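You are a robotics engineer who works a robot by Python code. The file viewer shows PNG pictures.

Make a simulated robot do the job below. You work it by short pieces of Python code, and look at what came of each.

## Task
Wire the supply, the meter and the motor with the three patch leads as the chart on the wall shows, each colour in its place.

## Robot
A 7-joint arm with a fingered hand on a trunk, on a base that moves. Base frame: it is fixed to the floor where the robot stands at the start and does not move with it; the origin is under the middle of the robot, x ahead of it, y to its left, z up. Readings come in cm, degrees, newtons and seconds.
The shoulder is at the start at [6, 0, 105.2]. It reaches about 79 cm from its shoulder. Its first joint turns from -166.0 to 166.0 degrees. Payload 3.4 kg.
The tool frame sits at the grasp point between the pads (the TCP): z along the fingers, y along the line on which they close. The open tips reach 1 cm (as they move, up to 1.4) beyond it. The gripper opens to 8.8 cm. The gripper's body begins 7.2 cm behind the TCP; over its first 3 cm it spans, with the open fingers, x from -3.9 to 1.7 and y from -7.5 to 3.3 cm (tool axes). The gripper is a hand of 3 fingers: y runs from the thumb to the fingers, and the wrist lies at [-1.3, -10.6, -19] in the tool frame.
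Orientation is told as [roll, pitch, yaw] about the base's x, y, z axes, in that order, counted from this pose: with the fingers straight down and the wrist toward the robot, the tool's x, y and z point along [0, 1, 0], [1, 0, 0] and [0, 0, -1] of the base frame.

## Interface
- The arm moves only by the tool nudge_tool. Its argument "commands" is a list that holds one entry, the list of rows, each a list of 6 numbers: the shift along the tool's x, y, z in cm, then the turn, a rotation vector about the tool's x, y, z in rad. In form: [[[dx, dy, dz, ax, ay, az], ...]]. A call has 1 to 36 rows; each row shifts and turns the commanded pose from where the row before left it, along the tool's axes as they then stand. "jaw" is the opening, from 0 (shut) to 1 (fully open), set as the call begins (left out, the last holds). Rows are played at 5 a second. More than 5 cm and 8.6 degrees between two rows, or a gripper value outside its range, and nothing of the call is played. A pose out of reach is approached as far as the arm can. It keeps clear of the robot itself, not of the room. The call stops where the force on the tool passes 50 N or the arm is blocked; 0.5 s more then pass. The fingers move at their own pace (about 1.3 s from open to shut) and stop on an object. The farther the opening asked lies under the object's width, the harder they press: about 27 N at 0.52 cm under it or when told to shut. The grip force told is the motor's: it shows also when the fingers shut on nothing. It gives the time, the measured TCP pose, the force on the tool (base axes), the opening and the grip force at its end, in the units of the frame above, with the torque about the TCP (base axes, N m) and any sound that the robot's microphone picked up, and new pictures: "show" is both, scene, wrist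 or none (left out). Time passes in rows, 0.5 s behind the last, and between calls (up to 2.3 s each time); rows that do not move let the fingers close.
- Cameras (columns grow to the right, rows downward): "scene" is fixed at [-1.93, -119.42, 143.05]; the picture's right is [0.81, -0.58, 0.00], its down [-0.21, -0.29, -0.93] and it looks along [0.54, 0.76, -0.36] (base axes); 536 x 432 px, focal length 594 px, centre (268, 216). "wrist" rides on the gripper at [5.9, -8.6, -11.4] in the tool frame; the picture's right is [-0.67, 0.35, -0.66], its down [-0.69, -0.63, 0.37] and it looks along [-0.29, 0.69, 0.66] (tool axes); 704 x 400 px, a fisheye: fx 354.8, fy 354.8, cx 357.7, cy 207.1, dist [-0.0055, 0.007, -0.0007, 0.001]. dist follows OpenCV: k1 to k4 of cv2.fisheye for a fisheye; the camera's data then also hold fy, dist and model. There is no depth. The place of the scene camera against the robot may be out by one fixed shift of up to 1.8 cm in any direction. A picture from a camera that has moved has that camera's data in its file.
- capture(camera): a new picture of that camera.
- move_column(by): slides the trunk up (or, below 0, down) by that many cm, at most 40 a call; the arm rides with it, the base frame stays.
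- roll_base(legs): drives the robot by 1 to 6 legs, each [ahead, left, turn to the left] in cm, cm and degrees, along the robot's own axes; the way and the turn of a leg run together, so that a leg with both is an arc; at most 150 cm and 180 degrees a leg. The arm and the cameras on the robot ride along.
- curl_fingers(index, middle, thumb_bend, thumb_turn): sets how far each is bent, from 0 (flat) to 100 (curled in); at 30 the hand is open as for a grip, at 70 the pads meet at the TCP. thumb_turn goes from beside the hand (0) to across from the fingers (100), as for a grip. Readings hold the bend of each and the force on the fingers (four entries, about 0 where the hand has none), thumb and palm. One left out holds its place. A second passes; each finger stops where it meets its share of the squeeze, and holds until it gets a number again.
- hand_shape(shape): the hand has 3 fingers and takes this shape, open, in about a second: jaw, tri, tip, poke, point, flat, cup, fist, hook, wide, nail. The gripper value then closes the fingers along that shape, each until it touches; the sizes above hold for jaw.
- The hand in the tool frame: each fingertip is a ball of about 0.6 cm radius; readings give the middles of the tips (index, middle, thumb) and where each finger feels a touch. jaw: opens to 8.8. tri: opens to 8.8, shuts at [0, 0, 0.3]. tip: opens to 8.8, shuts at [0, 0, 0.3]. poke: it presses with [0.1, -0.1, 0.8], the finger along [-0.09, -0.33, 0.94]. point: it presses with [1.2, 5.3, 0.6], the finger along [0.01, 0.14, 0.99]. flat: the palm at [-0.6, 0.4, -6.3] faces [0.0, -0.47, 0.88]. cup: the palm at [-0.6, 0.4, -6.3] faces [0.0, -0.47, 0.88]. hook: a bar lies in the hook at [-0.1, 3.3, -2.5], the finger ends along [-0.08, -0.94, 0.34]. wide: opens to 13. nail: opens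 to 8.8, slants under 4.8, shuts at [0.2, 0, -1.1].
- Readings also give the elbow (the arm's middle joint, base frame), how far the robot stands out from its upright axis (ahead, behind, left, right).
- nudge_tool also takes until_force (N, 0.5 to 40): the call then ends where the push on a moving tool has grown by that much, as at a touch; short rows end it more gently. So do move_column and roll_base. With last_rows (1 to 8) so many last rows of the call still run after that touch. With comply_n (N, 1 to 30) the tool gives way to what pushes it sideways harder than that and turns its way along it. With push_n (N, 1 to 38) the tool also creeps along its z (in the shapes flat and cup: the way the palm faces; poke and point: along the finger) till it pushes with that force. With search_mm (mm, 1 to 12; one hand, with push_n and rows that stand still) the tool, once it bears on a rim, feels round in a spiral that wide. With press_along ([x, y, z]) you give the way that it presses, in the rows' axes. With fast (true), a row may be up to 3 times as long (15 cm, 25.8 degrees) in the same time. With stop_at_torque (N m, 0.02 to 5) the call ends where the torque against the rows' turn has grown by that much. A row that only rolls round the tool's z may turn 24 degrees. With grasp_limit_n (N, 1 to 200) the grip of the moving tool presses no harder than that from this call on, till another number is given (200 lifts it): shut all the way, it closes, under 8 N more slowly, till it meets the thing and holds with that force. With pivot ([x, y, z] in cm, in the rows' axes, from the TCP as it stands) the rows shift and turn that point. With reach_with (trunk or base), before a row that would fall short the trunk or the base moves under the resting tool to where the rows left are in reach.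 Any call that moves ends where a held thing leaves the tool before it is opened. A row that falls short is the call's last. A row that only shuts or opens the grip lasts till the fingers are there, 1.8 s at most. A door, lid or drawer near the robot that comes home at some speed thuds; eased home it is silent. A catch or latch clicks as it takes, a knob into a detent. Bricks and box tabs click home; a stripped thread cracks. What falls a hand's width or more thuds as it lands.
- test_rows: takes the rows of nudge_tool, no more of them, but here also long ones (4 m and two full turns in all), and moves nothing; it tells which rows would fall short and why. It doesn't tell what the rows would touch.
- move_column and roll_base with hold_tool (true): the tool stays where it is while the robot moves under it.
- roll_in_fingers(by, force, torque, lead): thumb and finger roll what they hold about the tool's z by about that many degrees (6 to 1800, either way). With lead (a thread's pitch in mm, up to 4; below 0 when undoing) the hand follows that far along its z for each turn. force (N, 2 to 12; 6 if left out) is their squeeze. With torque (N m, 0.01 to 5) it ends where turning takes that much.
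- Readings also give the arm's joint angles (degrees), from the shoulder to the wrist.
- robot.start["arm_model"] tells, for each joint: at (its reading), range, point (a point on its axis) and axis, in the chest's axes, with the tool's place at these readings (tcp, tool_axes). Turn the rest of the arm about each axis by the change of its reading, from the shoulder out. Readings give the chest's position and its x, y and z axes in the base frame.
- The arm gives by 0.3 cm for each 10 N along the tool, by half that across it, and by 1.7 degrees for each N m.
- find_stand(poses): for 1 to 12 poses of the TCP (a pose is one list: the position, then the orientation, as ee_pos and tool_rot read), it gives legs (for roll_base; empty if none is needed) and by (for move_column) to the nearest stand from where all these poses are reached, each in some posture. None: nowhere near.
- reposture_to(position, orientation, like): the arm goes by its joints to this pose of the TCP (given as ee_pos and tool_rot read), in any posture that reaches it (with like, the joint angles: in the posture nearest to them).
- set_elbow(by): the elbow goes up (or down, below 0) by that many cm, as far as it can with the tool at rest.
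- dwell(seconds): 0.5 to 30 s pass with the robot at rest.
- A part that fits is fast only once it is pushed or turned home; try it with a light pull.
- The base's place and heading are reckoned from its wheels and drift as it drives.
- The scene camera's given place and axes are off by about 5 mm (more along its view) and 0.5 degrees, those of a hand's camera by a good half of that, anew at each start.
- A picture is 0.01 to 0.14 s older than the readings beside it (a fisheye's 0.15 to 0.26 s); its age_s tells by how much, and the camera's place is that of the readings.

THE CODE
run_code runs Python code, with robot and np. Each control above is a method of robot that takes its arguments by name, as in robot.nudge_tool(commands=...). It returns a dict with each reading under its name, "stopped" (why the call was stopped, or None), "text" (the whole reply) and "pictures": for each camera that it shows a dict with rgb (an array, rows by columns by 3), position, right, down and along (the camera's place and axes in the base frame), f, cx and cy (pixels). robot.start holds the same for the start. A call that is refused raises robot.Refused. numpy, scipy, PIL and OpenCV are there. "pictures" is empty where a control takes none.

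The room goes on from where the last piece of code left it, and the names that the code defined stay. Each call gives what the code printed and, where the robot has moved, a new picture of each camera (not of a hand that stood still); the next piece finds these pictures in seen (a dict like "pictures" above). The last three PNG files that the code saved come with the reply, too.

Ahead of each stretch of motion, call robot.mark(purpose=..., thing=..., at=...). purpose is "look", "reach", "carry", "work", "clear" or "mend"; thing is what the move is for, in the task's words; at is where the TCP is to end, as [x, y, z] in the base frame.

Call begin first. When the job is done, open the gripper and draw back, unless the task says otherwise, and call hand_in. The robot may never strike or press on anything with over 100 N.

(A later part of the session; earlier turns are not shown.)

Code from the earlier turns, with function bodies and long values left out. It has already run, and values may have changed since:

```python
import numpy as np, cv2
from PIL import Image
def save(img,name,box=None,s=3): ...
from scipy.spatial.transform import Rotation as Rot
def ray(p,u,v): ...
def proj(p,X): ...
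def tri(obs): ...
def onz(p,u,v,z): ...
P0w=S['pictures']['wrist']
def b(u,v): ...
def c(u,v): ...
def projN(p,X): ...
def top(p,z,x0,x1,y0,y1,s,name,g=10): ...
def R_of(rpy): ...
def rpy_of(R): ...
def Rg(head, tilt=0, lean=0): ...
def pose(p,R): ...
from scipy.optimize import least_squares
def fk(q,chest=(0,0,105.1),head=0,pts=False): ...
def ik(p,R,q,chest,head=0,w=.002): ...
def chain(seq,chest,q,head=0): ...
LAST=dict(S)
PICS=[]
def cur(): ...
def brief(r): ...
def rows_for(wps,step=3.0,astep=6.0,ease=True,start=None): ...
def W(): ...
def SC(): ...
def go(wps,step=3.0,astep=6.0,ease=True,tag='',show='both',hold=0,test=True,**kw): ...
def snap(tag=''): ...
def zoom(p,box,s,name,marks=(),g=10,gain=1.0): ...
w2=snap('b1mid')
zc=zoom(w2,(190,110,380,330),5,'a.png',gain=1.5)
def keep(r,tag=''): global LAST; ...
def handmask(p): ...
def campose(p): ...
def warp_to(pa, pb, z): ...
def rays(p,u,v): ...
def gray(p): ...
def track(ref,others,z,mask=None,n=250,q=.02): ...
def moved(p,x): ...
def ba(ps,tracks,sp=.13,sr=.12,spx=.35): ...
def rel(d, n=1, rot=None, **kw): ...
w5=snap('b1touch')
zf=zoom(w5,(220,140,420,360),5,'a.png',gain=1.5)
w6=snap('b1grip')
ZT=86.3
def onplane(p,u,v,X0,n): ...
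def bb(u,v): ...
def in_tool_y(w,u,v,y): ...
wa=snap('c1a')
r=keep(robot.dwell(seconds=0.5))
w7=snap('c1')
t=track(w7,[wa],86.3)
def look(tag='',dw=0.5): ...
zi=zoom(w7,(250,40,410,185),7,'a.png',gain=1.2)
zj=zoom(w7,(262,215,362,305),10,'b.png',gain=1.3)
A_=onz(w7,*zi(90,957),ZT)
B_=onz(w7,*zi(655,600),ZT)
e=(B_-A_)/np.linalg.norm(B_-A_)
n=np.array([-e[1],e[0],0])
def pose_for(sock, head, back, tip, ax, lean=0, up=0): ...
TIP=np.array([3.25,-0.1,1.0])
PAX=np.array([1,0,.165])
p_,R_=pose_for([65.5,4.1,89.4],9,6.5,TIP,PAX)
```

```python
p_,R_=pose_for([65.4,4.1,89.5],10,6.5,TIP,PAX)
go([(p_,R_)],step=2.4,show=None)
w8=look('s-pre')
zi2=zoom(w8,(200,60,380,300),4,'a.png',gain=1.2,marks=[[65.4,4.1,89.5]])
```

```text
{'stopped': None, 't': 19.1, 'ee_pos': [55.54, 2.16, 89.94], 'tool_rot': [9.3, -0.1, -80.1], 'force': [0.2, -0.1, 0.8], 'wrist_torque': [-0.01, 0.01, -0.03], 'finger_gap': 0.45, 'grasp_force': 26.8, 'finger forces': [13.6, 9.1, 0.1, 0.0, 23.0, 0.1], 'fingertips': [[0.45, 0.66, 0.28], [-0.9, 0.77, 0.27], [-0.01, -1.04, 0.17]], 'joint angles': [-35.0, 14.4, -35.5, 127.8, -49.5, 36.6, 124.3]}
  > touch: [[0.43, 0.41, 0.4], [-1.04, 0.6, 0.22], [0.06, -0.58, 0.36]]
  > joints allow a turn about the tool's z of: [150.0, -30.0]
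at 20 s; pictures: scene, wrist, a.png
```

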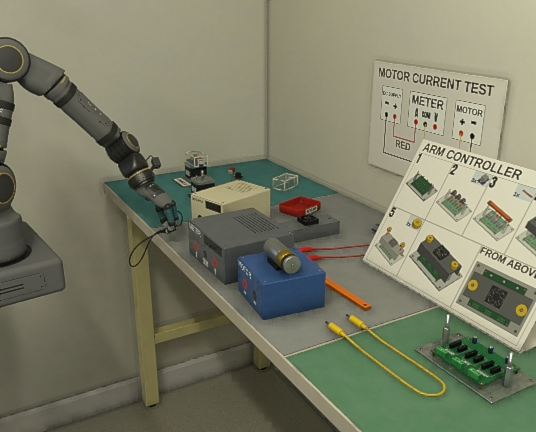

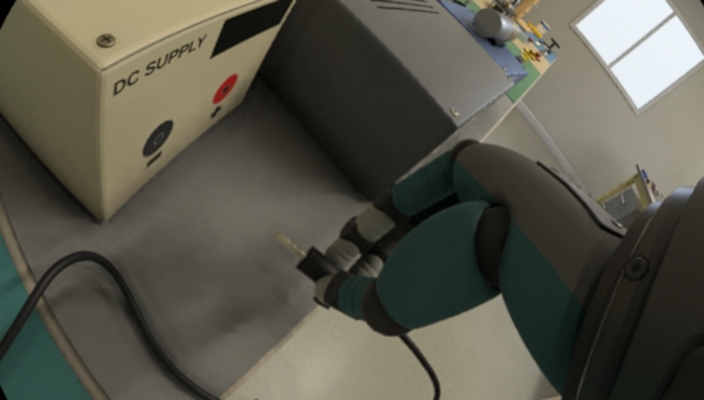

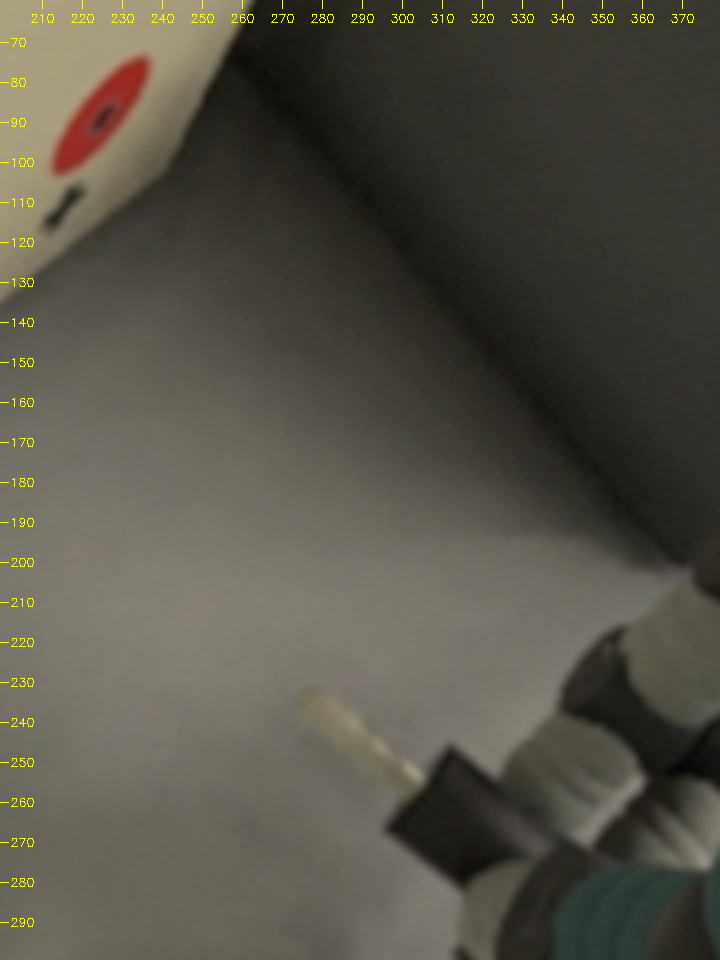

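```python
print(p_,LAST['ee_pos'],LAST['tool_rot'],w8['tR'].T@(w8['position']-w8['tp']))
zi2=zoom(w8,(85,20,305,235),5,'a.png',gain=1.3,marks=[[65.4,4.1,89.5]])
zi3=zoom(w8,(130,110,190,170),14,'b.png',gain=1.6,marks=[[65.4,4.1,89.5]])
```

```text
[55.7   2.29 89.96] [55.55, 2.16, 89.95] [9.3, -0.1, -80.1] [  5.88  -8.47 -11.52]
at 20 s; pictures: a.png, b.png
```

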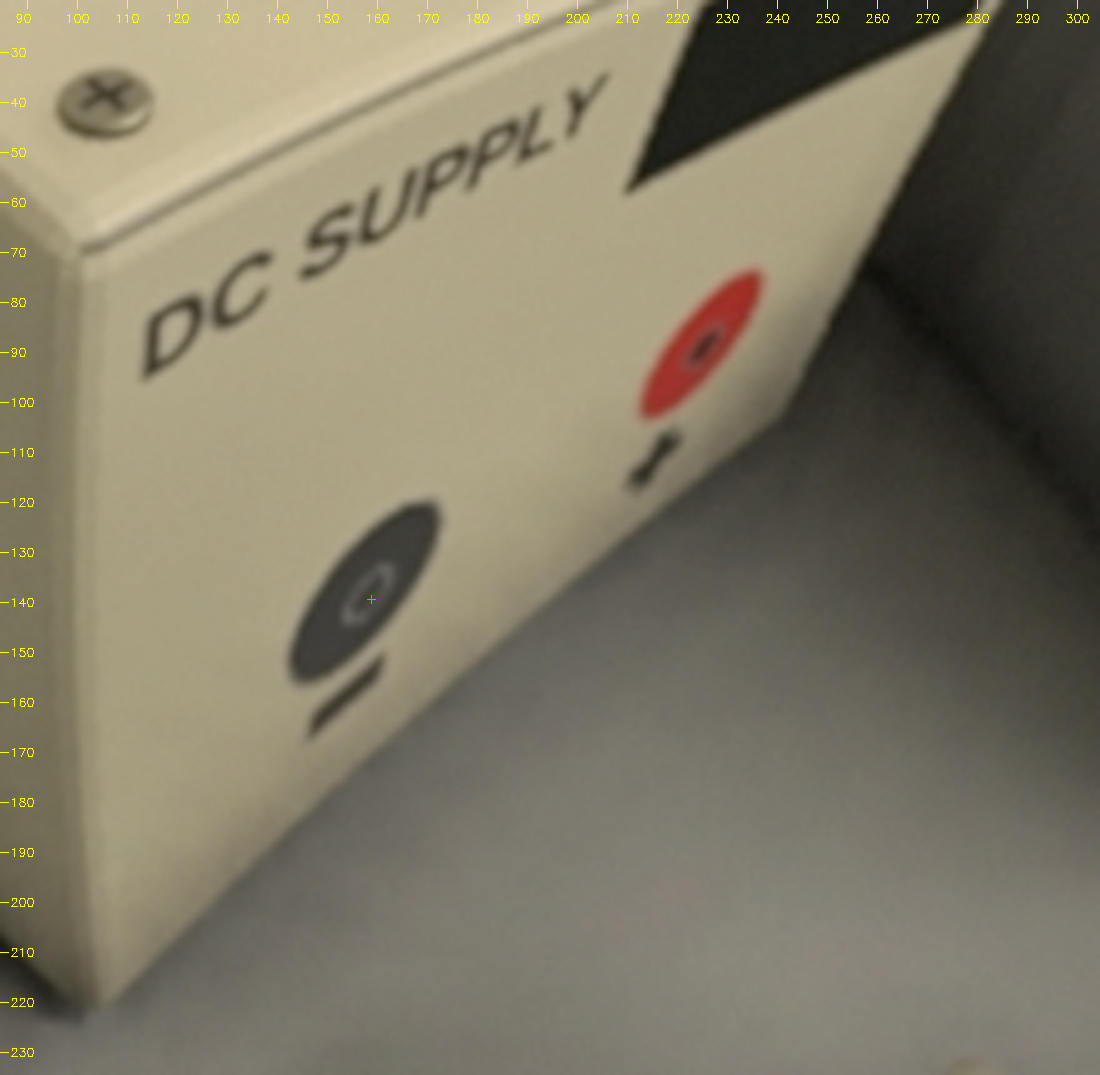

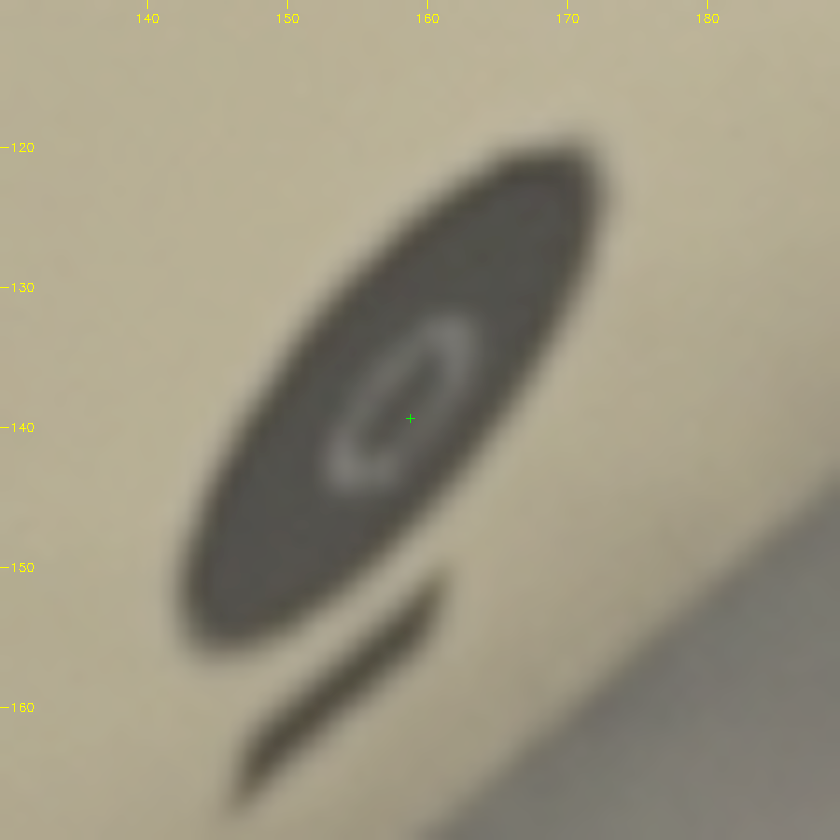

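```python
np.set_printoptions(suppress=True,precision=3,linewidth=150)
for p in PICS:
    if p['cam']=='wrist':
        Rc=np.stack([p['right'],p['down'],p['along']],1)
        if p['tag']=='start': Rref=p['tR'].T@Rc
        print('%8s'%p['tag'],p['tR'].T@(p['position']-p['tp']),np.degrees(Rot.from_matrix(p['tR'].T@Rc@Rref.T).as_rotvec()),p['position']-p['tp'],p['age_s'])
print('-',tri([(w7,*zi(405,665)),(w8,*zi3(400,403))]))
print('+',tri([(w7,*zi(650,523)),(w8,*zi2(703,346))]))
print('screw',tri([(w7,*zi(462,284)),(w8,*zi2(104,96))]))
print('disp',tri([(w7,*zi(680,405)),(w8,*zi2(625,193))]))
print('corner',tri([(w7,*zi(90,957)),(w8,*zi2(100,1015))]),tri([(w7,*zi(655,600)),(w8,*zi2(783,415))]))
```

```text
start [  5.895  -8.629 -11.645] [ 0. -0. -0.] [-8.66  5.88 11.63] 0.233
  stand1 [  5.649  -8.52  -11.685] [-0.033  0.027  0.074] [-8.56  5.64 11.66] 0.228
    b1hi [  5.878  -8.594 -11.602] [-0.189 -0.041  0.067] [-7.42  5.45 12.58] 0.257
   b1mid [  5.951  -8.576 -11.63 ] [-0.142  0.039  0.032] [-7.3   5.65 12.61] 0.243
    b1lo [  5.881  -8.419 -11.323] [-0.199 -0.139 -0.003] [-7.07  5.67 12.31] 0.229
 b1touch [  5.864  -8.625 -11.547] [-0.254 -0.101  0.001] [-7.28  5.69 12.52] 0.256
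 b1touch [  5.771  -8.599 -11.526] [-0.138 -0.092 -0.186] [-7.28  5.6  12.48] 0.236
  b1grip [  5.883  -8.527 -11.504] [-0.062 -0.09   0.123] [-6.83  6.79 12.12] 0.245
     c1a [  5.784  -8.486 -11.561] [ 0.066 -0.039  0.1  ] [ 0.47  9.32 12.33] 0.24
      c1 [  5.797  -8.491 -11.559] [ 0.058 -0.084  0.099] [ 0.48  9.33 12.33] 0.251
   s-pre [  5.877  -8.468 -11.516] [-0.01   0.035 -0.048] [ 2.42  9.04 12.3 ] 0.243
- (array([65.36,  4.19, 89.65]), [0.01, 0.01])
+ (array([66.25, -0.69, 89.7 ]), [0.02, 0.02])
screw (array([65.79,  6.91, 95.53]), [0.04, 0.04])
disp (array([65.7 ,  2.04, 93.1 ]), [0.06, 0.06])
corner (array([64.69,  7.6 , 86.67]), [0.0, 0.0]) (array([66.82, -3.84, 86.55]), [0.06, 0.06])
at 20 s; pictures: none, as the robot has not moved
```

```python
from scipy.ndimage import map_coordinates
CAMOFF=np.array([5.86,-8.54,-11.55])
WP=[p for p in PICS if p['cam']=='wrist']
CAMR=Rot.from_matrix(np.array([p['tR'].T@np.stack([p['right'],p['down'],p['along']],1) for p in WP])).mean().as_matrix()
def fuse(p):
    # average the camera's own data and the pose reading
    q=dict(p);Rc=np.stack([p['right'],p['down'],p['along']],1)
    R=Rot.from_matrix(np.array([p['tR'],Rc@CAMR.T])).mean().as_matrix()
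    tp=(p['tp']+p['position']-R@CAMOFF)/2
    q['tp']=tp;q['tR']=R;q['position']=tp+R@CAMOFF;C=R@CAMR;q['right'],q['down'],q['along']=C.T;return q
def toolcam(p):
    q=dict(p);q['position']=CAMOFF;q['right'],q['down'],q['along']=CAMR.T;return q
def plug_outline(F,ax,r=.55,L=1.72,rp=.2):
    ax=ax/np.linalg.norm(ax);v=F-CAMOFF;s=np.cross(ax,v);s/=np.linalg.norm(s);t=np.cross(s,ax);t*=-np.sign(t@v)
    pts=[F+s*r*k-ax*d for k in(1,-1) for d in (0,.3,.6)]+[F+r*(s*np.cos(a)+t*np.sin(a)) for a in np.linspace(0,np.pi,7)]+[F+ax*L]+[F+ax*d+s*rp*k for k in (1,-1) for d in(.3,.8,1.3)]
    return pts
ims=[]
for w in (w6,w7,w8):
    zoom(toolcam(w),(265,222,335,285),9,'t.png',gain=1.5,marks=plug_outline(np.array([1.6,-.15,.75]),np.array([1.67,-.04,.22])));ims.append(np.array(Image.open('t.png')))
Image.fromarray(np.hstack(ims)).save('a.png')
def ring_edges(p,C,head,r,n=48,span=3.0):
    h=np.radians(head);e=np.array([-np.sin(h),np.cos(h),0]);up=np.array([0,0,1.]);im=p['rgb'].astype(float);out=[]
    for a in np.linspace(0,2*np.pi,n,endpoint=False):
        P=lambda a:proj(p,C+r*(e*np.cos(a)+up*np.sin(a)))
        u=P(a);tg=P(a+.01)-P(a-.01);nn=np.array([tg[1],-tg[0]])/np.linalg.norm(tg)
        if nn@(u-proj(p,C))<0: nn=-nn
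        s=np.arange(-span,span+.01,.1);pr=np.stack([map_coordinates(im[...,k],[u[1]+nn[1]*s,u[0]+nn[0]*s],order=3) for k in range(3)],1)
        g=np.linalg.norm(np.gradient(pr,axis=0),axis=1);i=g.argmax()
        if 3<i<len(s)-4:
            k=g>.6*g[i];k&=abs(s-s[i])<1.5;out.append(u+nn*(s[k]@g[k]/g[k].sum()))
    return np.array(out)
def fit_face(ps,C,head,offs,r=1.05,sp=.045,sr=.06,space_sd=None,use=None,verbose=True):
    # C: first socket; offs: places of the sockets along the face (to the left is +), in units of the spacing
    x=np.r_[C,head,r,5.0,np.zeros(6*len(ps))]
    for it in range(3):
        E=[]
        for j,p in enumerate(ps):
            q=moved(p,x[6+6*j:12+6*j]);h=np.radians(x[3]);e=np.array([-np.sin(h),np.cos(h),0])
            for k,o in enumerate(offs):
                if use is None or (j,k) in use: E.append((j,o,ring_edges(q,x[:3]+e*o*x[5],x[3],x[4],span=3 if it==0 else 2)))
        def f(x):
            h=np.radians(x[3]);e=np.array([-np.sin(h),np.cos(h),0]);a=np.array([np.cos(h),np.sin(h),0]);res=[]
            for j,o,pts in E:
                q=moved(ps[j],x[6+6*j:12+6*j]);Ck=x[:3]+e*o*x[5];D=rays(q,pts[:,0],pts[:,1]);X=q['position']+D*(((Ck-q['position'])@a)/(D@a))[:,None]
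                an=np.arctan2((X-Ck)[:,2],(X-Ck)@e);Y=lambda an:np.stack(projN(q,Ck+x[4]*(np.outer(np.cos(an),e)+np.outer(np.sin(an),[0,0,1.]))),1)
                tg=Y(an+.01)-Y(an-.01);nn=np.stack([tg[:,1],-tg[:,0]],1)/np.linalg.norm(tg,axis=1)[:,None]
                res.append(((pts-Y(an))*nn).sum(1)/.5)
            pri=(x[6:].reshape(-1,6)/np.r_[[sp]*3,[np.radians(sr)]*3]).ravel()
            return np.r_[np.concatenate(res),pri,[(x[5]-5)/space_sd] if space_sd else []]
        s=least_squares(f,x,loss='soft_l1',x_scale=np.r_[[.1]*3,1,.05,.05,np.tile([.1,.1,.1,.002,.002,.002],len(ps))]);x=s.x
    sd=np.sqrt(np.diag(np.linalg.pinv(s.jac.T@s.jac)))
    if verbose: print('C',x[:3],'head %.2f r %.3f space %.3f'%tuple(x[3:6]),'sd',sd[:6],'rms px %.2f'%(.5*np.sqrt(np.mean(s.fun[:-6*len(ps)-1]**2))))
    return x,[moved(p,x[6+6*j:12+6*j]) for j,p in enumerate(ps)]
x,qs=fit_face([fuse(w7),fuse(w8)],[65.36,4.19,89.65],10.3,[0,-1]);print(qs[-1]['tp'],qs[-1]['tR'].T@(x[:3]-qs[-1]['tp']))
x,qs=fit_face([fuse(w7),fuse(w8)],[65.36,4.19,89.65],10.3,[0,-1],space_sd=.005);print(qs[-1]['tp'],qs[-1]['tR'].T@(x[:3]-qs[-1]['tp']))
```

```text
C [65.377  4.211 89.656] head 10.76 r 0.956 space 5.041 sd [0.083 0.111 0.143 0.088 0.011 0.058] rms px 0.25
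[55.585  2.132 89.93 ] [ 9.827 -0.356  1.889]
C [65.328  4.277 89.747] head 10.75 r 0.949 space 5.000 sd [0.044 0.052 0.054 0.087 0.005 0.005] rms px 0.25
[55.593  2.145 89.924] [ 9.797 -0.419  1.786]
at 20 s; pictures: t.png, a.png
```

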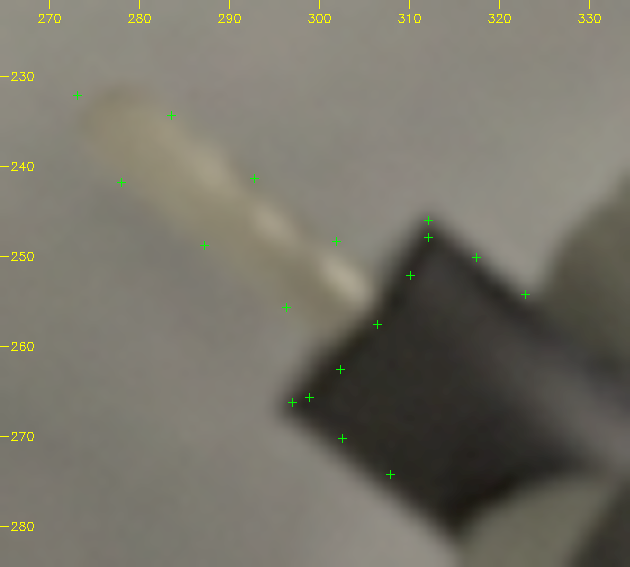

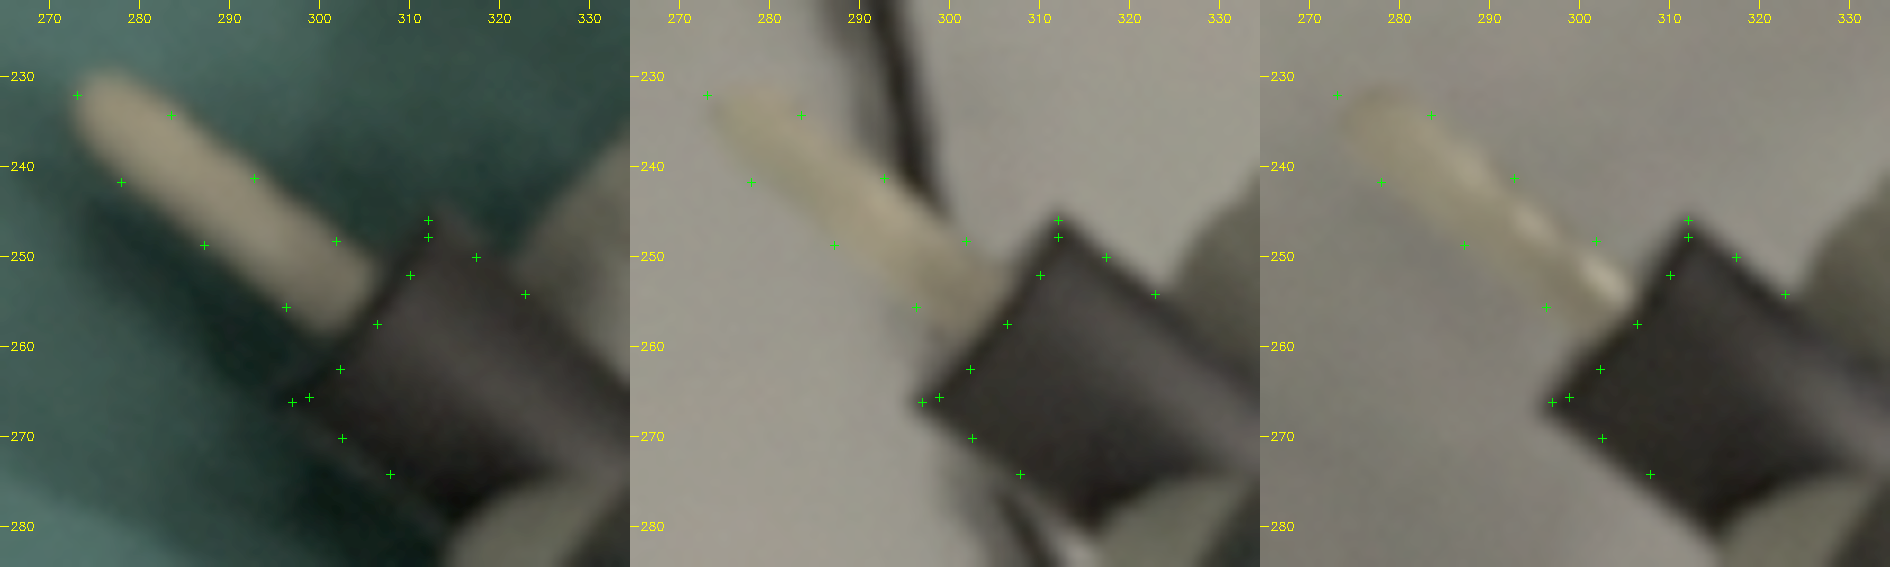

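```python
TIP=np.array([3.3,-0.2,0.98]);PAX=np.array([.99,-.025,.14])
SUPM=x[:3].copy();HS=x[3];st=(qs[-1]['tp'],qs[-1]['tR'])
def go(wps,step=3.0,astep=6.0,ease=True,tag='',show=None,hold=0,test=True,start=None,**kw):
    rows=rows_for(wps,step,astep,ease,start)+[[0.]*6]*hold
    assert len(rows)<=36,len(rows)
    if test:
        t=robot.test_rows(commands=[rows])
        if 'every row is in reach' not in t['text']: raise RuntimeError(t['text'])
    if show: kw['show']=show
    r=keep(robot.nudge_tool(commands=[rows],**kw),tag);brief(r);return r
def hv(h): return np.array([np.cos(np.radians(h)),np.sin(np.radians(h)),0])
def tip_err(sock,h,p=None,R=None):
    if p is None: p,R=cur()
    d=p+R@TIP-sock;return np.array([d@hv(h),d@hv(h+90),d[2]])
p1,R1=pose_for(SUPM,HS,0.7,TIP,PAX);print(p1,rpy_of(R1))
go([(p1,R1)],step=1.8,start=st)
w9=look('s-near');f9=fuse(w9);print('tip (in, left, up)',tip_err(SUPM,HS,f9['tp'],f9['tR']))
zoom(f9,(180,100,380,320),5,'a.png',gain=1.3,marks=[SUPM]);
```

```text
[61.313  3.397 90.255] [  8.047   0.101 -80.681]
{'stopped': None, 't': 21.3, 'ee_pos': [61.41, 3.51, 90.27], 'tool_rot': [7.9, 0.1, -80.5], 'force': [0.2, 0.4, 0.2], 'wrist_torque': [-0.02, 0.03, 0.01], 'finger_gap': 0.45, 'grasp_force': 27.1, 'finger forces': [13.5, 9.2, 0.0, 0.0, 22.9, 0.1], 'fingertips': [[0.45, 0.66, 0.28], [-0.9, 0.77, 0.27], [-0.01, -1.04, 0.17]], 'joint angles': [-29.7, 24.9, -30.0, 111.8, -37.7, 41.1, 114.4]}
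  > touch: [[0.49, 0.41, 0.4], [-0.97, 0.49, 0.34], [-0.06, -0.64, 0.31]]
  > joints allow a turn about the tool's z of: [130.0, -40.0]
tip (in, left, up) [-0.66   0.111  0.002]
at 22 s; pictures: scene, wrist, a.png
```

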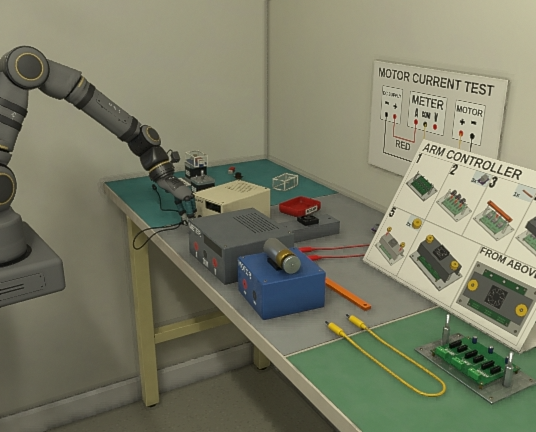

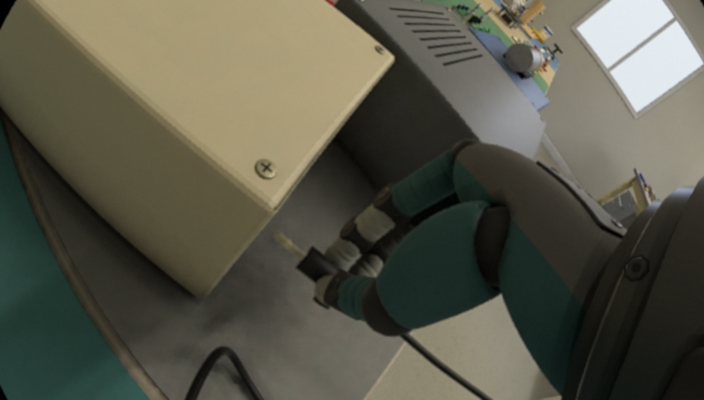

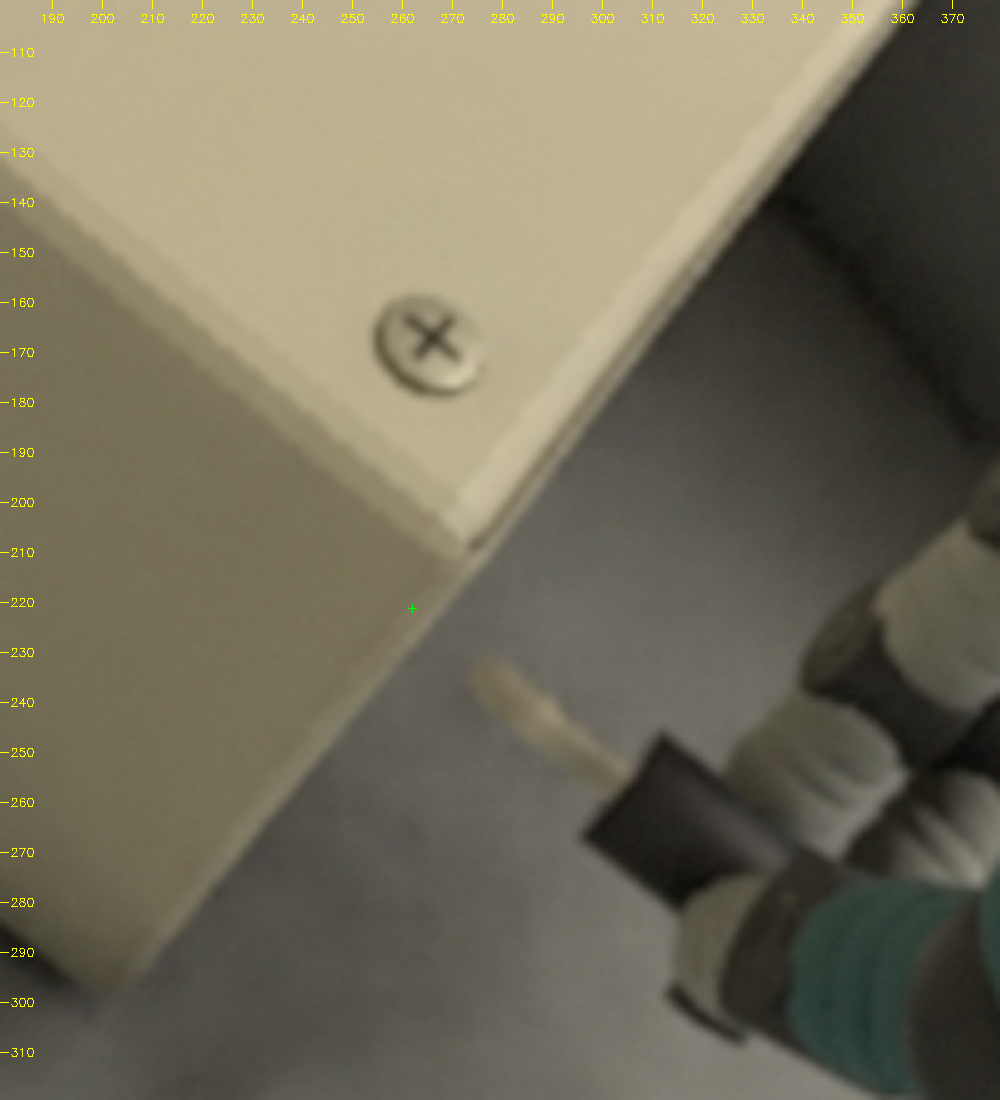

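```python
zk=lambda U,V:(180+(U+.5)/5-.5,100+(V+.5)/5-.5)
sL=tri([(qs[0],*zi(462,282)),(qs[1],*zi2(104,96))]);print(sL,proj(f9,sL[0]),zk(432,338))
sL2=tri([(qs[0],*zi(462,282)),(qs[1],*zi2(104,96)),(f9,*zk(432,338))]);print(sL2)
print(tri([(qs[0],*zi(965,99)),(f9,379,48.5)]))
rel(hv(HS)*1.6-hv(HS+90)*0.06,11,until_force=5)
print('tip',tip_err(SUPM,HS))
```

```text
(array([65.8 ,  6.94, 95.56]), [0.01, 0.01]) [262.632 167.35 ] (266.0, 167.2)
(array([65.75,  6.96, 95.61]), [0.04, 0.01, 0.05])
(array([67.62, -2.88, 95.65]), [0.03, 0.03])
{'stopped': "stopped in row 11: the force on the tool changed by as much as was asked; the commanded pose now lies on the row's line, as far along as the tool got", 't': 24.8, 'ee_pos': [62.65, 3.67, 90.24], 'tool_rot': [8.0, 0.1, -80.5], 'force': [-2.2, -0.1, 0.5], 'wrist_torque': [-0.01, 0.0, 0.01], 'finger_gap': 0.44, 'grasp_force': 26.7, 'finger forces': [13.7, 9.0, 0.0, 0.0, 23.1, 0.1], 'fingertips': [[0.45, 0.66, 0.28], [-0.9, 0.77, 0.27], [-0.01, -1.04, 0.17]], 'joint angles': [-28.3, 27.3, -29.0, 108.2, -35.9, 41.7, 112.7]}
  > touch: [[0.38, 0.43, 0.43], [-1.08, 0.49, 0.42], [-0.01, -0.59, 0.24]]
  > joints allow a turn about the tool's z of: [120.0, -360.0]
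  > stopped in row 11: the force on the tool changed by as much as was asked; the commanded pose now lies on the row's line, as far along as the tool got
tip [ 0.664  0.029 -0.018]
at 25 s; pictures: scene, wrist
```

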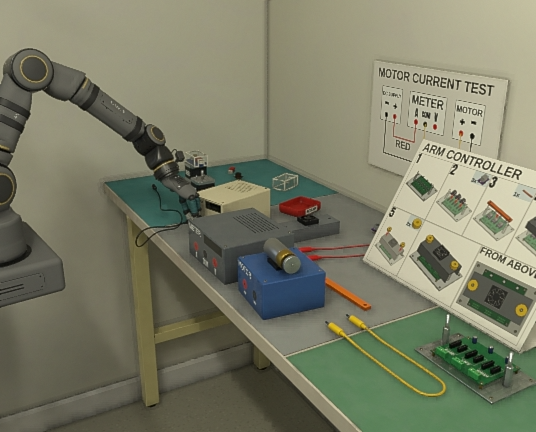

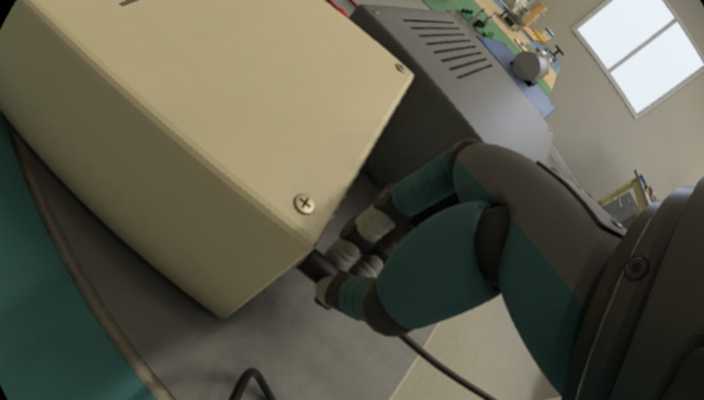

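```python
robot.mark(purpose='work',thing='black lead, first plug into supply −',at=[63.8,3.9,90.2])
w=seen['wrist'];print(proj(w,sL2[0]))
rel(hv(HS)*1.65,11,until_force=16)
print('tip',tip_err(SUPM,HS))
w10=look('s-in');print(LAST['text']);f10=fuse(w10);print('tip',tip_err(SUPM,HS,f10['tp'],f10['tR']))
zoom(f10,(220,160,420,350),5,'a.png',gain=1.3,marks=[sL2[0]]);
```

```text
[301.207 204.372]
{'stopped': 'stopped in row 10: the held thing left the tool; the commanded pose is now the measured one', 't': 27.3, 'ee_pos': [63.93, 3.66, 90.72], 'tool_rot': [8.2, -0.1, -80.8], 'force': [-0.5, -1.5, 1.4], 'wrist_torque': [-0.02, -0.01, -0.03], 'finger_gap': 0.0, 'grasp_force': 16.1, 'finger forces': [0.1, 0.0, 0.0, 0.0, 0.1, 0.1], 'fingertips': [[0.49, 0.08, 0.02], [-0.73, 0.57, 0.26], [-0.13, 0.47, -0.14]], 'joint angles': [-27.4, 28.7, -28.4, 105.0, -34.7, 43.0, 111.3]}
  > joints allow a turn about the tool's z of: [110.0, -360.0]
  > stopped in row 10: the held thing left the tool; the commanded pose is now the measured one
tip [ 1.922 -0.239  0.473]
t: 27.8
ee_pos: [63.9, 3.67, 90.74]
tool_rot: [8.2, -0.1, -80.8]
force: [0.6, -0.3, 1.6]
mean force: [-0.29, -1.98, 1.32]
wrist_torque: [-0.03, 0.0, -0.02]
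finger_gap: 0.0
grasp_force: 5.2
shape: jaw
bend: [72.0, 70.0, 72.0, 100.0]
finger forces: [0.0, 0.0, 0.1, 0.1, 0.0, 0.1]
fingertips: [[0.45, 0.0, 0.18], [-0.86, 0.53, 0.27], [-0.13, 0.47, -0.14]]
joint angles: [-27.4, 28.7, -28.4, 105.0, -34.7, 43.0, 111.3]
elbow: [32.09, 16.56, 126.78]
trunk travel left (down, up): [-52.5, 6.5]
robot x, y, heading: [12.11, 11.13, 0.1]
stands out: [55.7, 25.5, 26.1, 26.1]
chest position: [12.16, 10.93, 105.07]
chest axes: [[1.0, 0.0024, 0.0003], [-0.0024, 1.0, -0.0005], [-0.0003, 0.0005, 1.0]]
tip [ 1.869 -0.252  0.476]
at 28 s; pictures: scene, wrist, a.png
```

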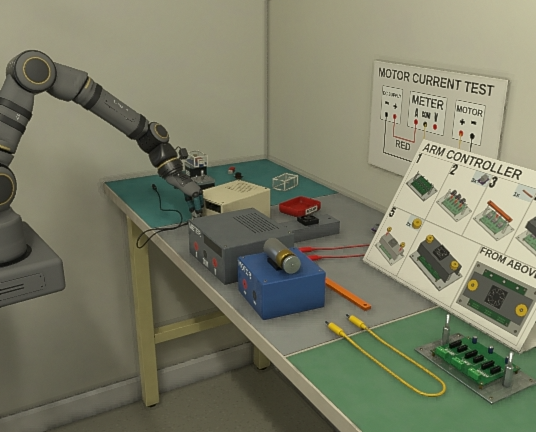

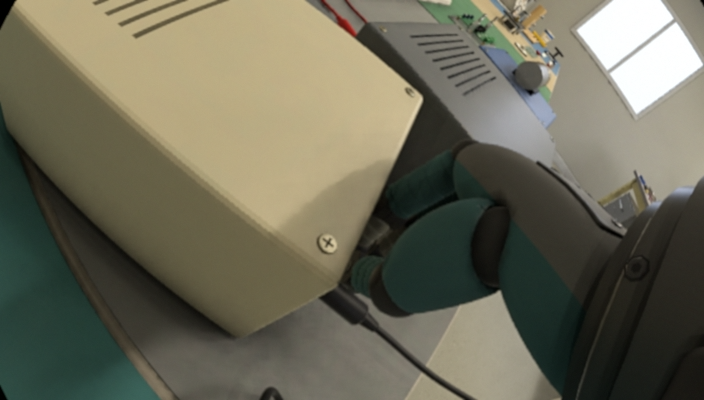

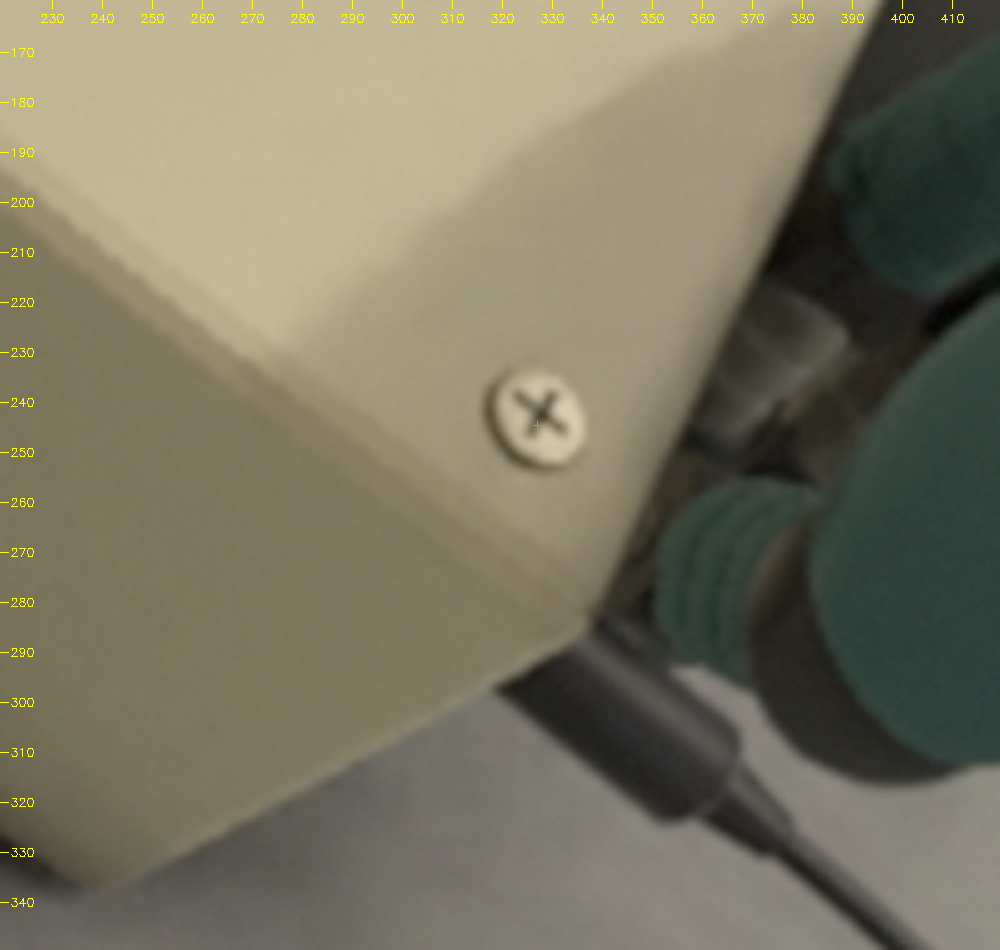

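```python
zl=lambda U,V:(220+(U+.5)/5-.5,160+(V+.5)/5-.5)
def on_axis(p,u,v,C,h):
    o,d=ray(p,u,v);a=hv(h);s,t=np.linalg.lstsq(np.stack([a,-d],1),o-C,rcond=None)[0];return s,(o+d*t)-(C+a*s)
print('rear',on_axis(f10,*zl(703,785),SUPM,HS),'relief end',on_axis(f10,*zl(782,842),SUPM,HS))
marks=[SUPM-hv(HS)*k for k in (1,2,3,4,5)]
zoom(f10,(305,265,395,350),10,'a.png',gain=1.6,marks=marks);
for z in (86.8,86.95):
  print('body on bench',[np.linalg.norm(onz(w5,*zf(703,752),z)-onz(w5,*zf(433,556),z)),np.linalg.norm(onz(w2,*zc(722,680),z)-onz(w2,*zc(550,546),z))])
save(seen['scene']['rgb'],'b.png',(120,150,280,270),6)
```

```text
rear (np.float64(-3.696309839869368), array([-0.054,  0.282, -0.167])) relief end (np.float64(-4.712121053482193), array([-0.06 ,  0.317, -0.186]))
body on bench [np.float64(3.0706513966909323), np.float64(2.6627053911388723)]
body on bench [np.float64(3.039029450334432), np.float64(2.6310834270315384)]
at 28 s; pictures: a.png, b.png
```

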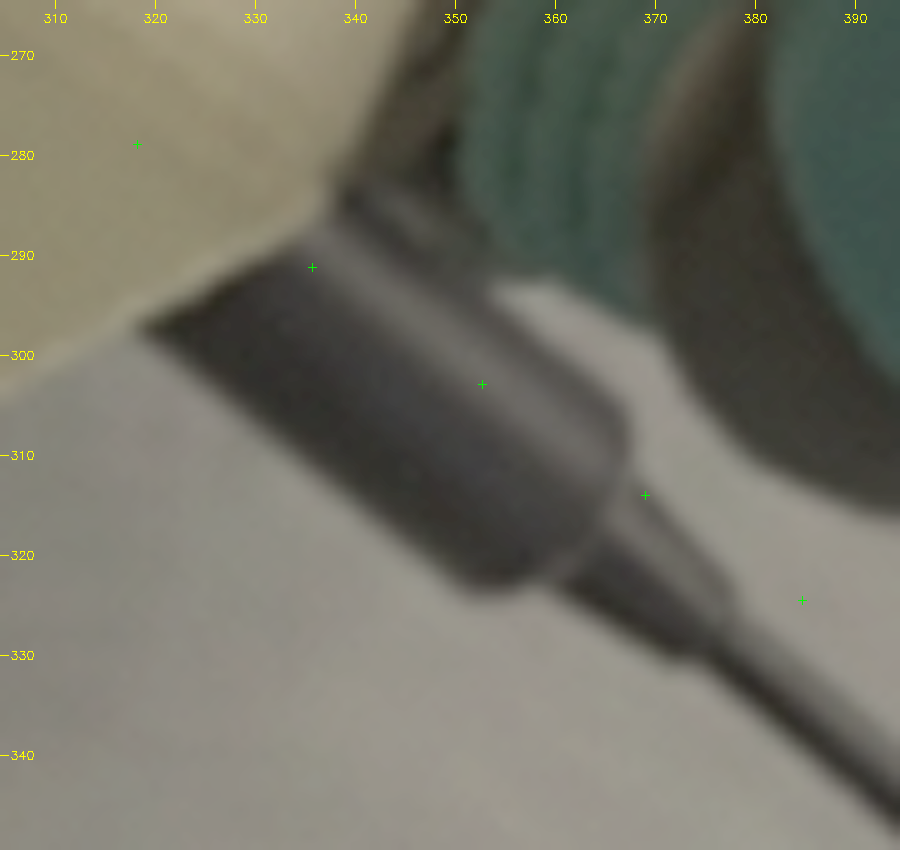

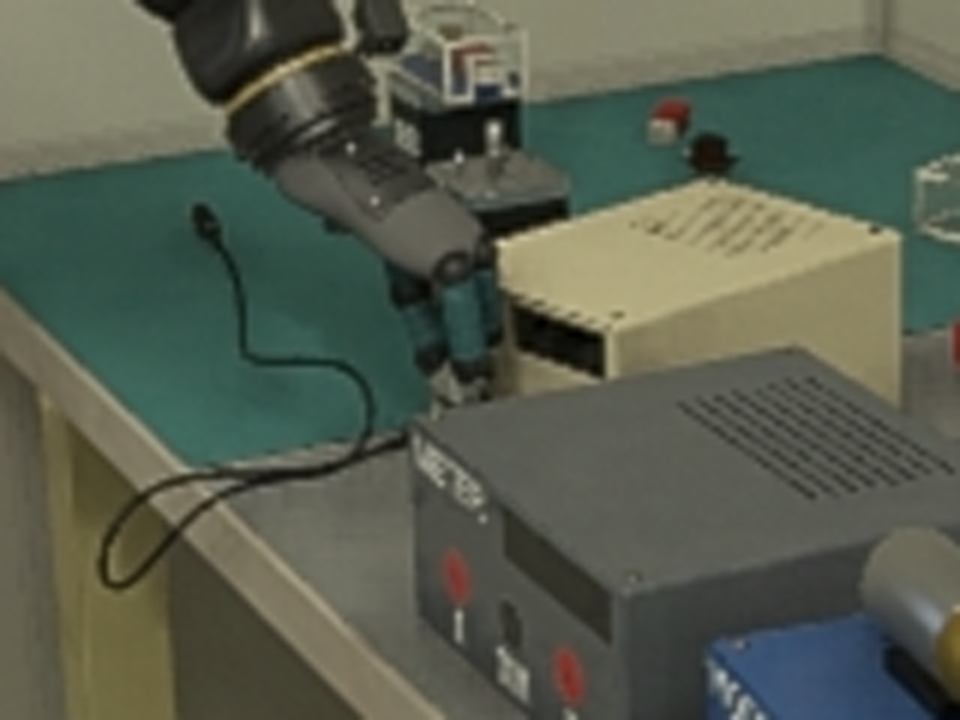

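```python
robot.mark(purpose='mend',thing='black lead, first plug in supply −',at=[62.9,3.8,89.8])
rel(np.array([0,0,.5])-hv(HS)*.3,1)
GP=np.array([0,-0.13,0.25])
Rr=Rg(HS,6)
pg=SUPM-hv(HS)*2.5+hv(HS+90)*.1+np.array([0,0,-.15])-Rr@GP;print(pg)
p,R=cur()
go([(pg+[0,0,1.3],Rr),(pg,Rr)],step=.5,ease=False,jaw=0.3)
w11=look('s-regrip');f11=fuse(w11)
zm=zoom(f11,(260,200,400,340),7,'a.png',gain=1.6,marks=[SUPM-hv(HS)*k for k in (1,2,3,4,5)]+[sL2[0]]);
```

```text
{'stopped': None, 't': 28.7, 'ee_pos': [63.46, 3.74, 91.22], 'tool_rot': [8.2, -0.1, -80.8], 'force': [0.1, 1.0, -0.8], 'wrist_torque': [-0.03, -0.01, 0.02], 'finger_gap': 0.0, 'grasp_force': 7.3, 'finger forces': [0.0, 0.0, 0.0, 0.0, 0.0, 0.0], 'fingertips': [[0.42, 0.08, 0.21], [-0.99, 0.49, 0.35], [-0.23, 0.24, 0.01]], 'joint angles': [-27.8, 27.6, -28.6, 105.7, -34.9, 43.4, 111.3]}
  > joints allow a turn about the tool's z of: [120.0, -360.0]
[62.852  3.777 89.846]
{'stopped': None, 't': 30.3, 'ee_pos': [62.97, 3.78, 89.89], 'tool_rot': [5.8, 0.0, -79.1], 'force': [0.1, 0.3, -0.1], 'wrist_torque': [0.0, 0.0, -0.01], 'finger_gap': 2.39, 'grasp_force': 0.1, 'finger forces': [0.1, 0.0, 0.0, 0.1, 0.1, 0.1], 'fingertips': [[0.49, 1.9, 0.41], [-0.99, 1.98, 0.3], [0.04, -2.0, 0.31]], 'joint angles': [-27.1, 28.9, -27.9, 106.2, -34.6, 42.8, 109.5]}
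  > joints allow a turn about the tool's z of: [120.0, -360.0]
at 31 s; pictures: scene, wrist, a.png
```

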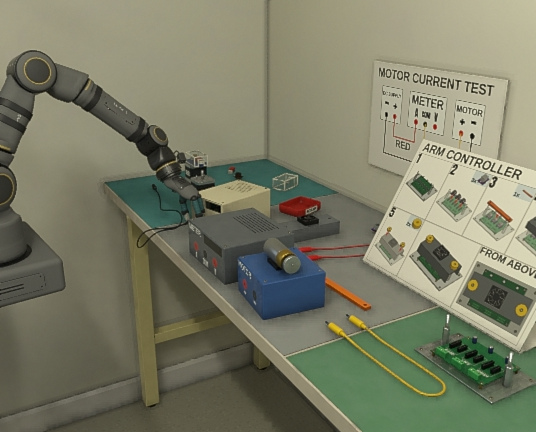

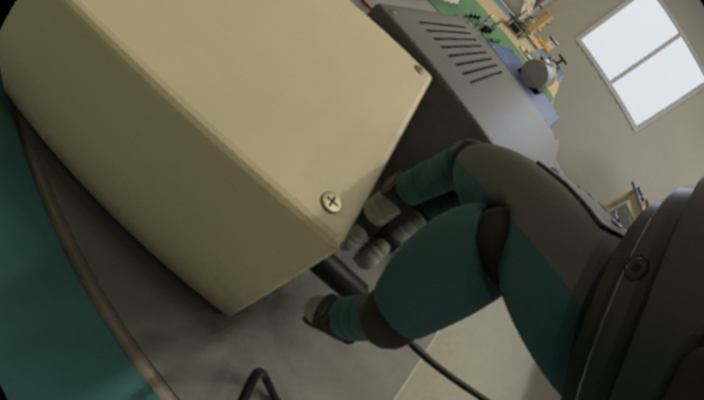

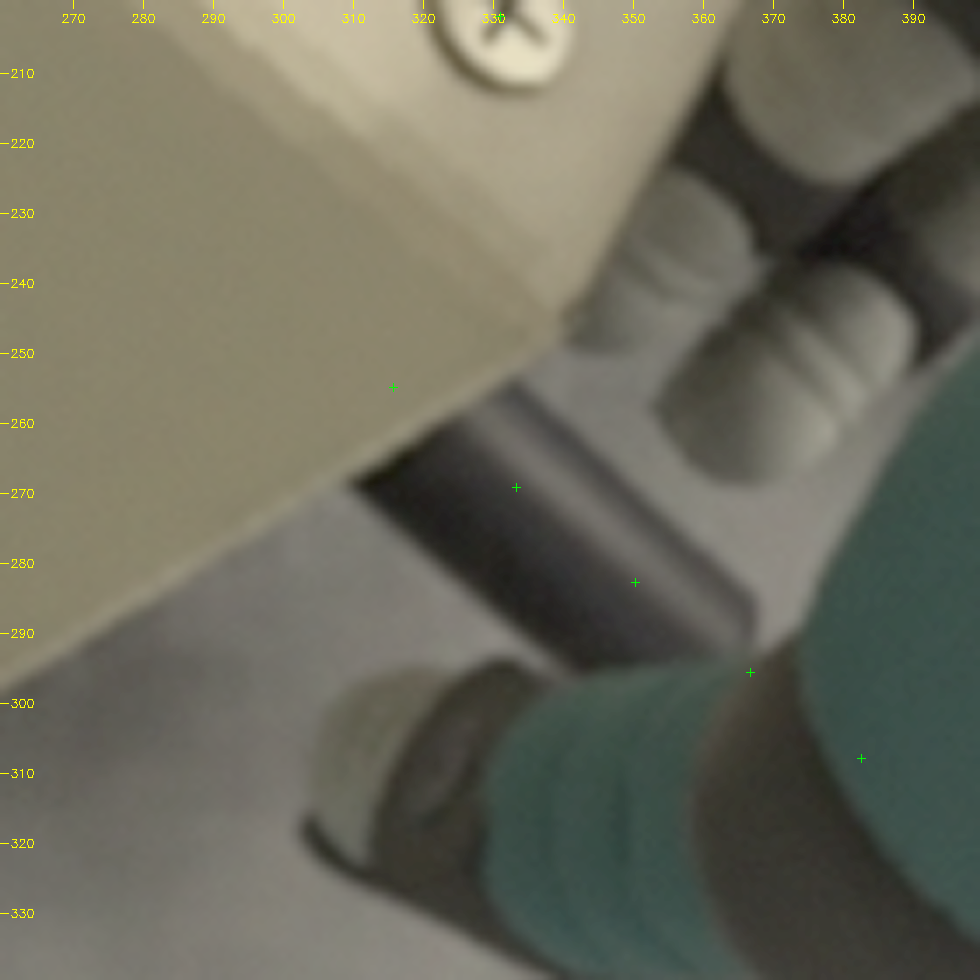

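```python
r=keep(robot.nudge_tool(commands=[[[0.]*6]*2],jaw=0.0));brief(r)
r=keep(robot.dwell(seconds=.5));brief(r)
w12=snap('s-regrip2');f12=fuse(w12)
zm=zoom(f12,(260,200,400,340),7,'a.png',gain=1.6,marks=[SUPM-hv(HS)*k for k in (1,2,3,4,5)]+[sL2[0]]);
```

```text
{'stopped': None, 't': 32.5, 'ee_pos': [62.93, 3.66, 89.86], 'tool_rot': [5.8, 0.0, -79.2], 'force': [-0.8, -1.9, 0.4], 'wrist_torque': [0.0, 0.01, -0.03], 'finger_gap': 0.23, 'grasp_force': 26.9, 'finger forces': [20.3, 8.5, 0.0, 0.0, 26.8, 0.0], 'fingertips': [[0.53, 0.81, 0.55], [-0.91, 0.87, 0.34], [0.05, -1.03, 0.19]], 'joint angles': [-27.1, 28.9, -27.9, 106.2, -34.7, 42.9, 109.5]}
  > mean force: [0.09, -0.78, 0.27]
  > touch: [[0.61, 0.6, 0.42], [-0.87, 0.49, 0.29], [-0.01, -0.71, 0.27]]
  > joints allow a turn about the tool's z of: [120.0, -360.0]
{'stopped': None, 't': 33.0, 'ee_pos': [62.92, 3.67, 89.86], 'tool_rot': [5.8, 0.0, -79.2], 'force': [0.4, -2.0, 0.3], 'wrist_torque': [-0.02, -0.03, -0.09], 'finger_gap': 0.21, 'grasp_force': 27.7, 'finger forces': [20.6, 8.5, 0.1, 0.1, 27.0, 0.0], 'fingertips': [[0.53, 0.81, 0.55], [-0.91, 0.87, 0.34], [0.05, -1.03, 0.19]], 'joint angles': [-27.1, 28.9, -27.9, 106.2, -34.6, 42.9, 109.5]}
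  > mean force: [-0.46, -2.35, 0.46]
  > touch: [[0.6, 0.58, 0.39], [-0.87, 0.51, 0.35], [0.02, -0.76, 0.33]]
at 33 s; pictures: scene, wrist, a.png
```

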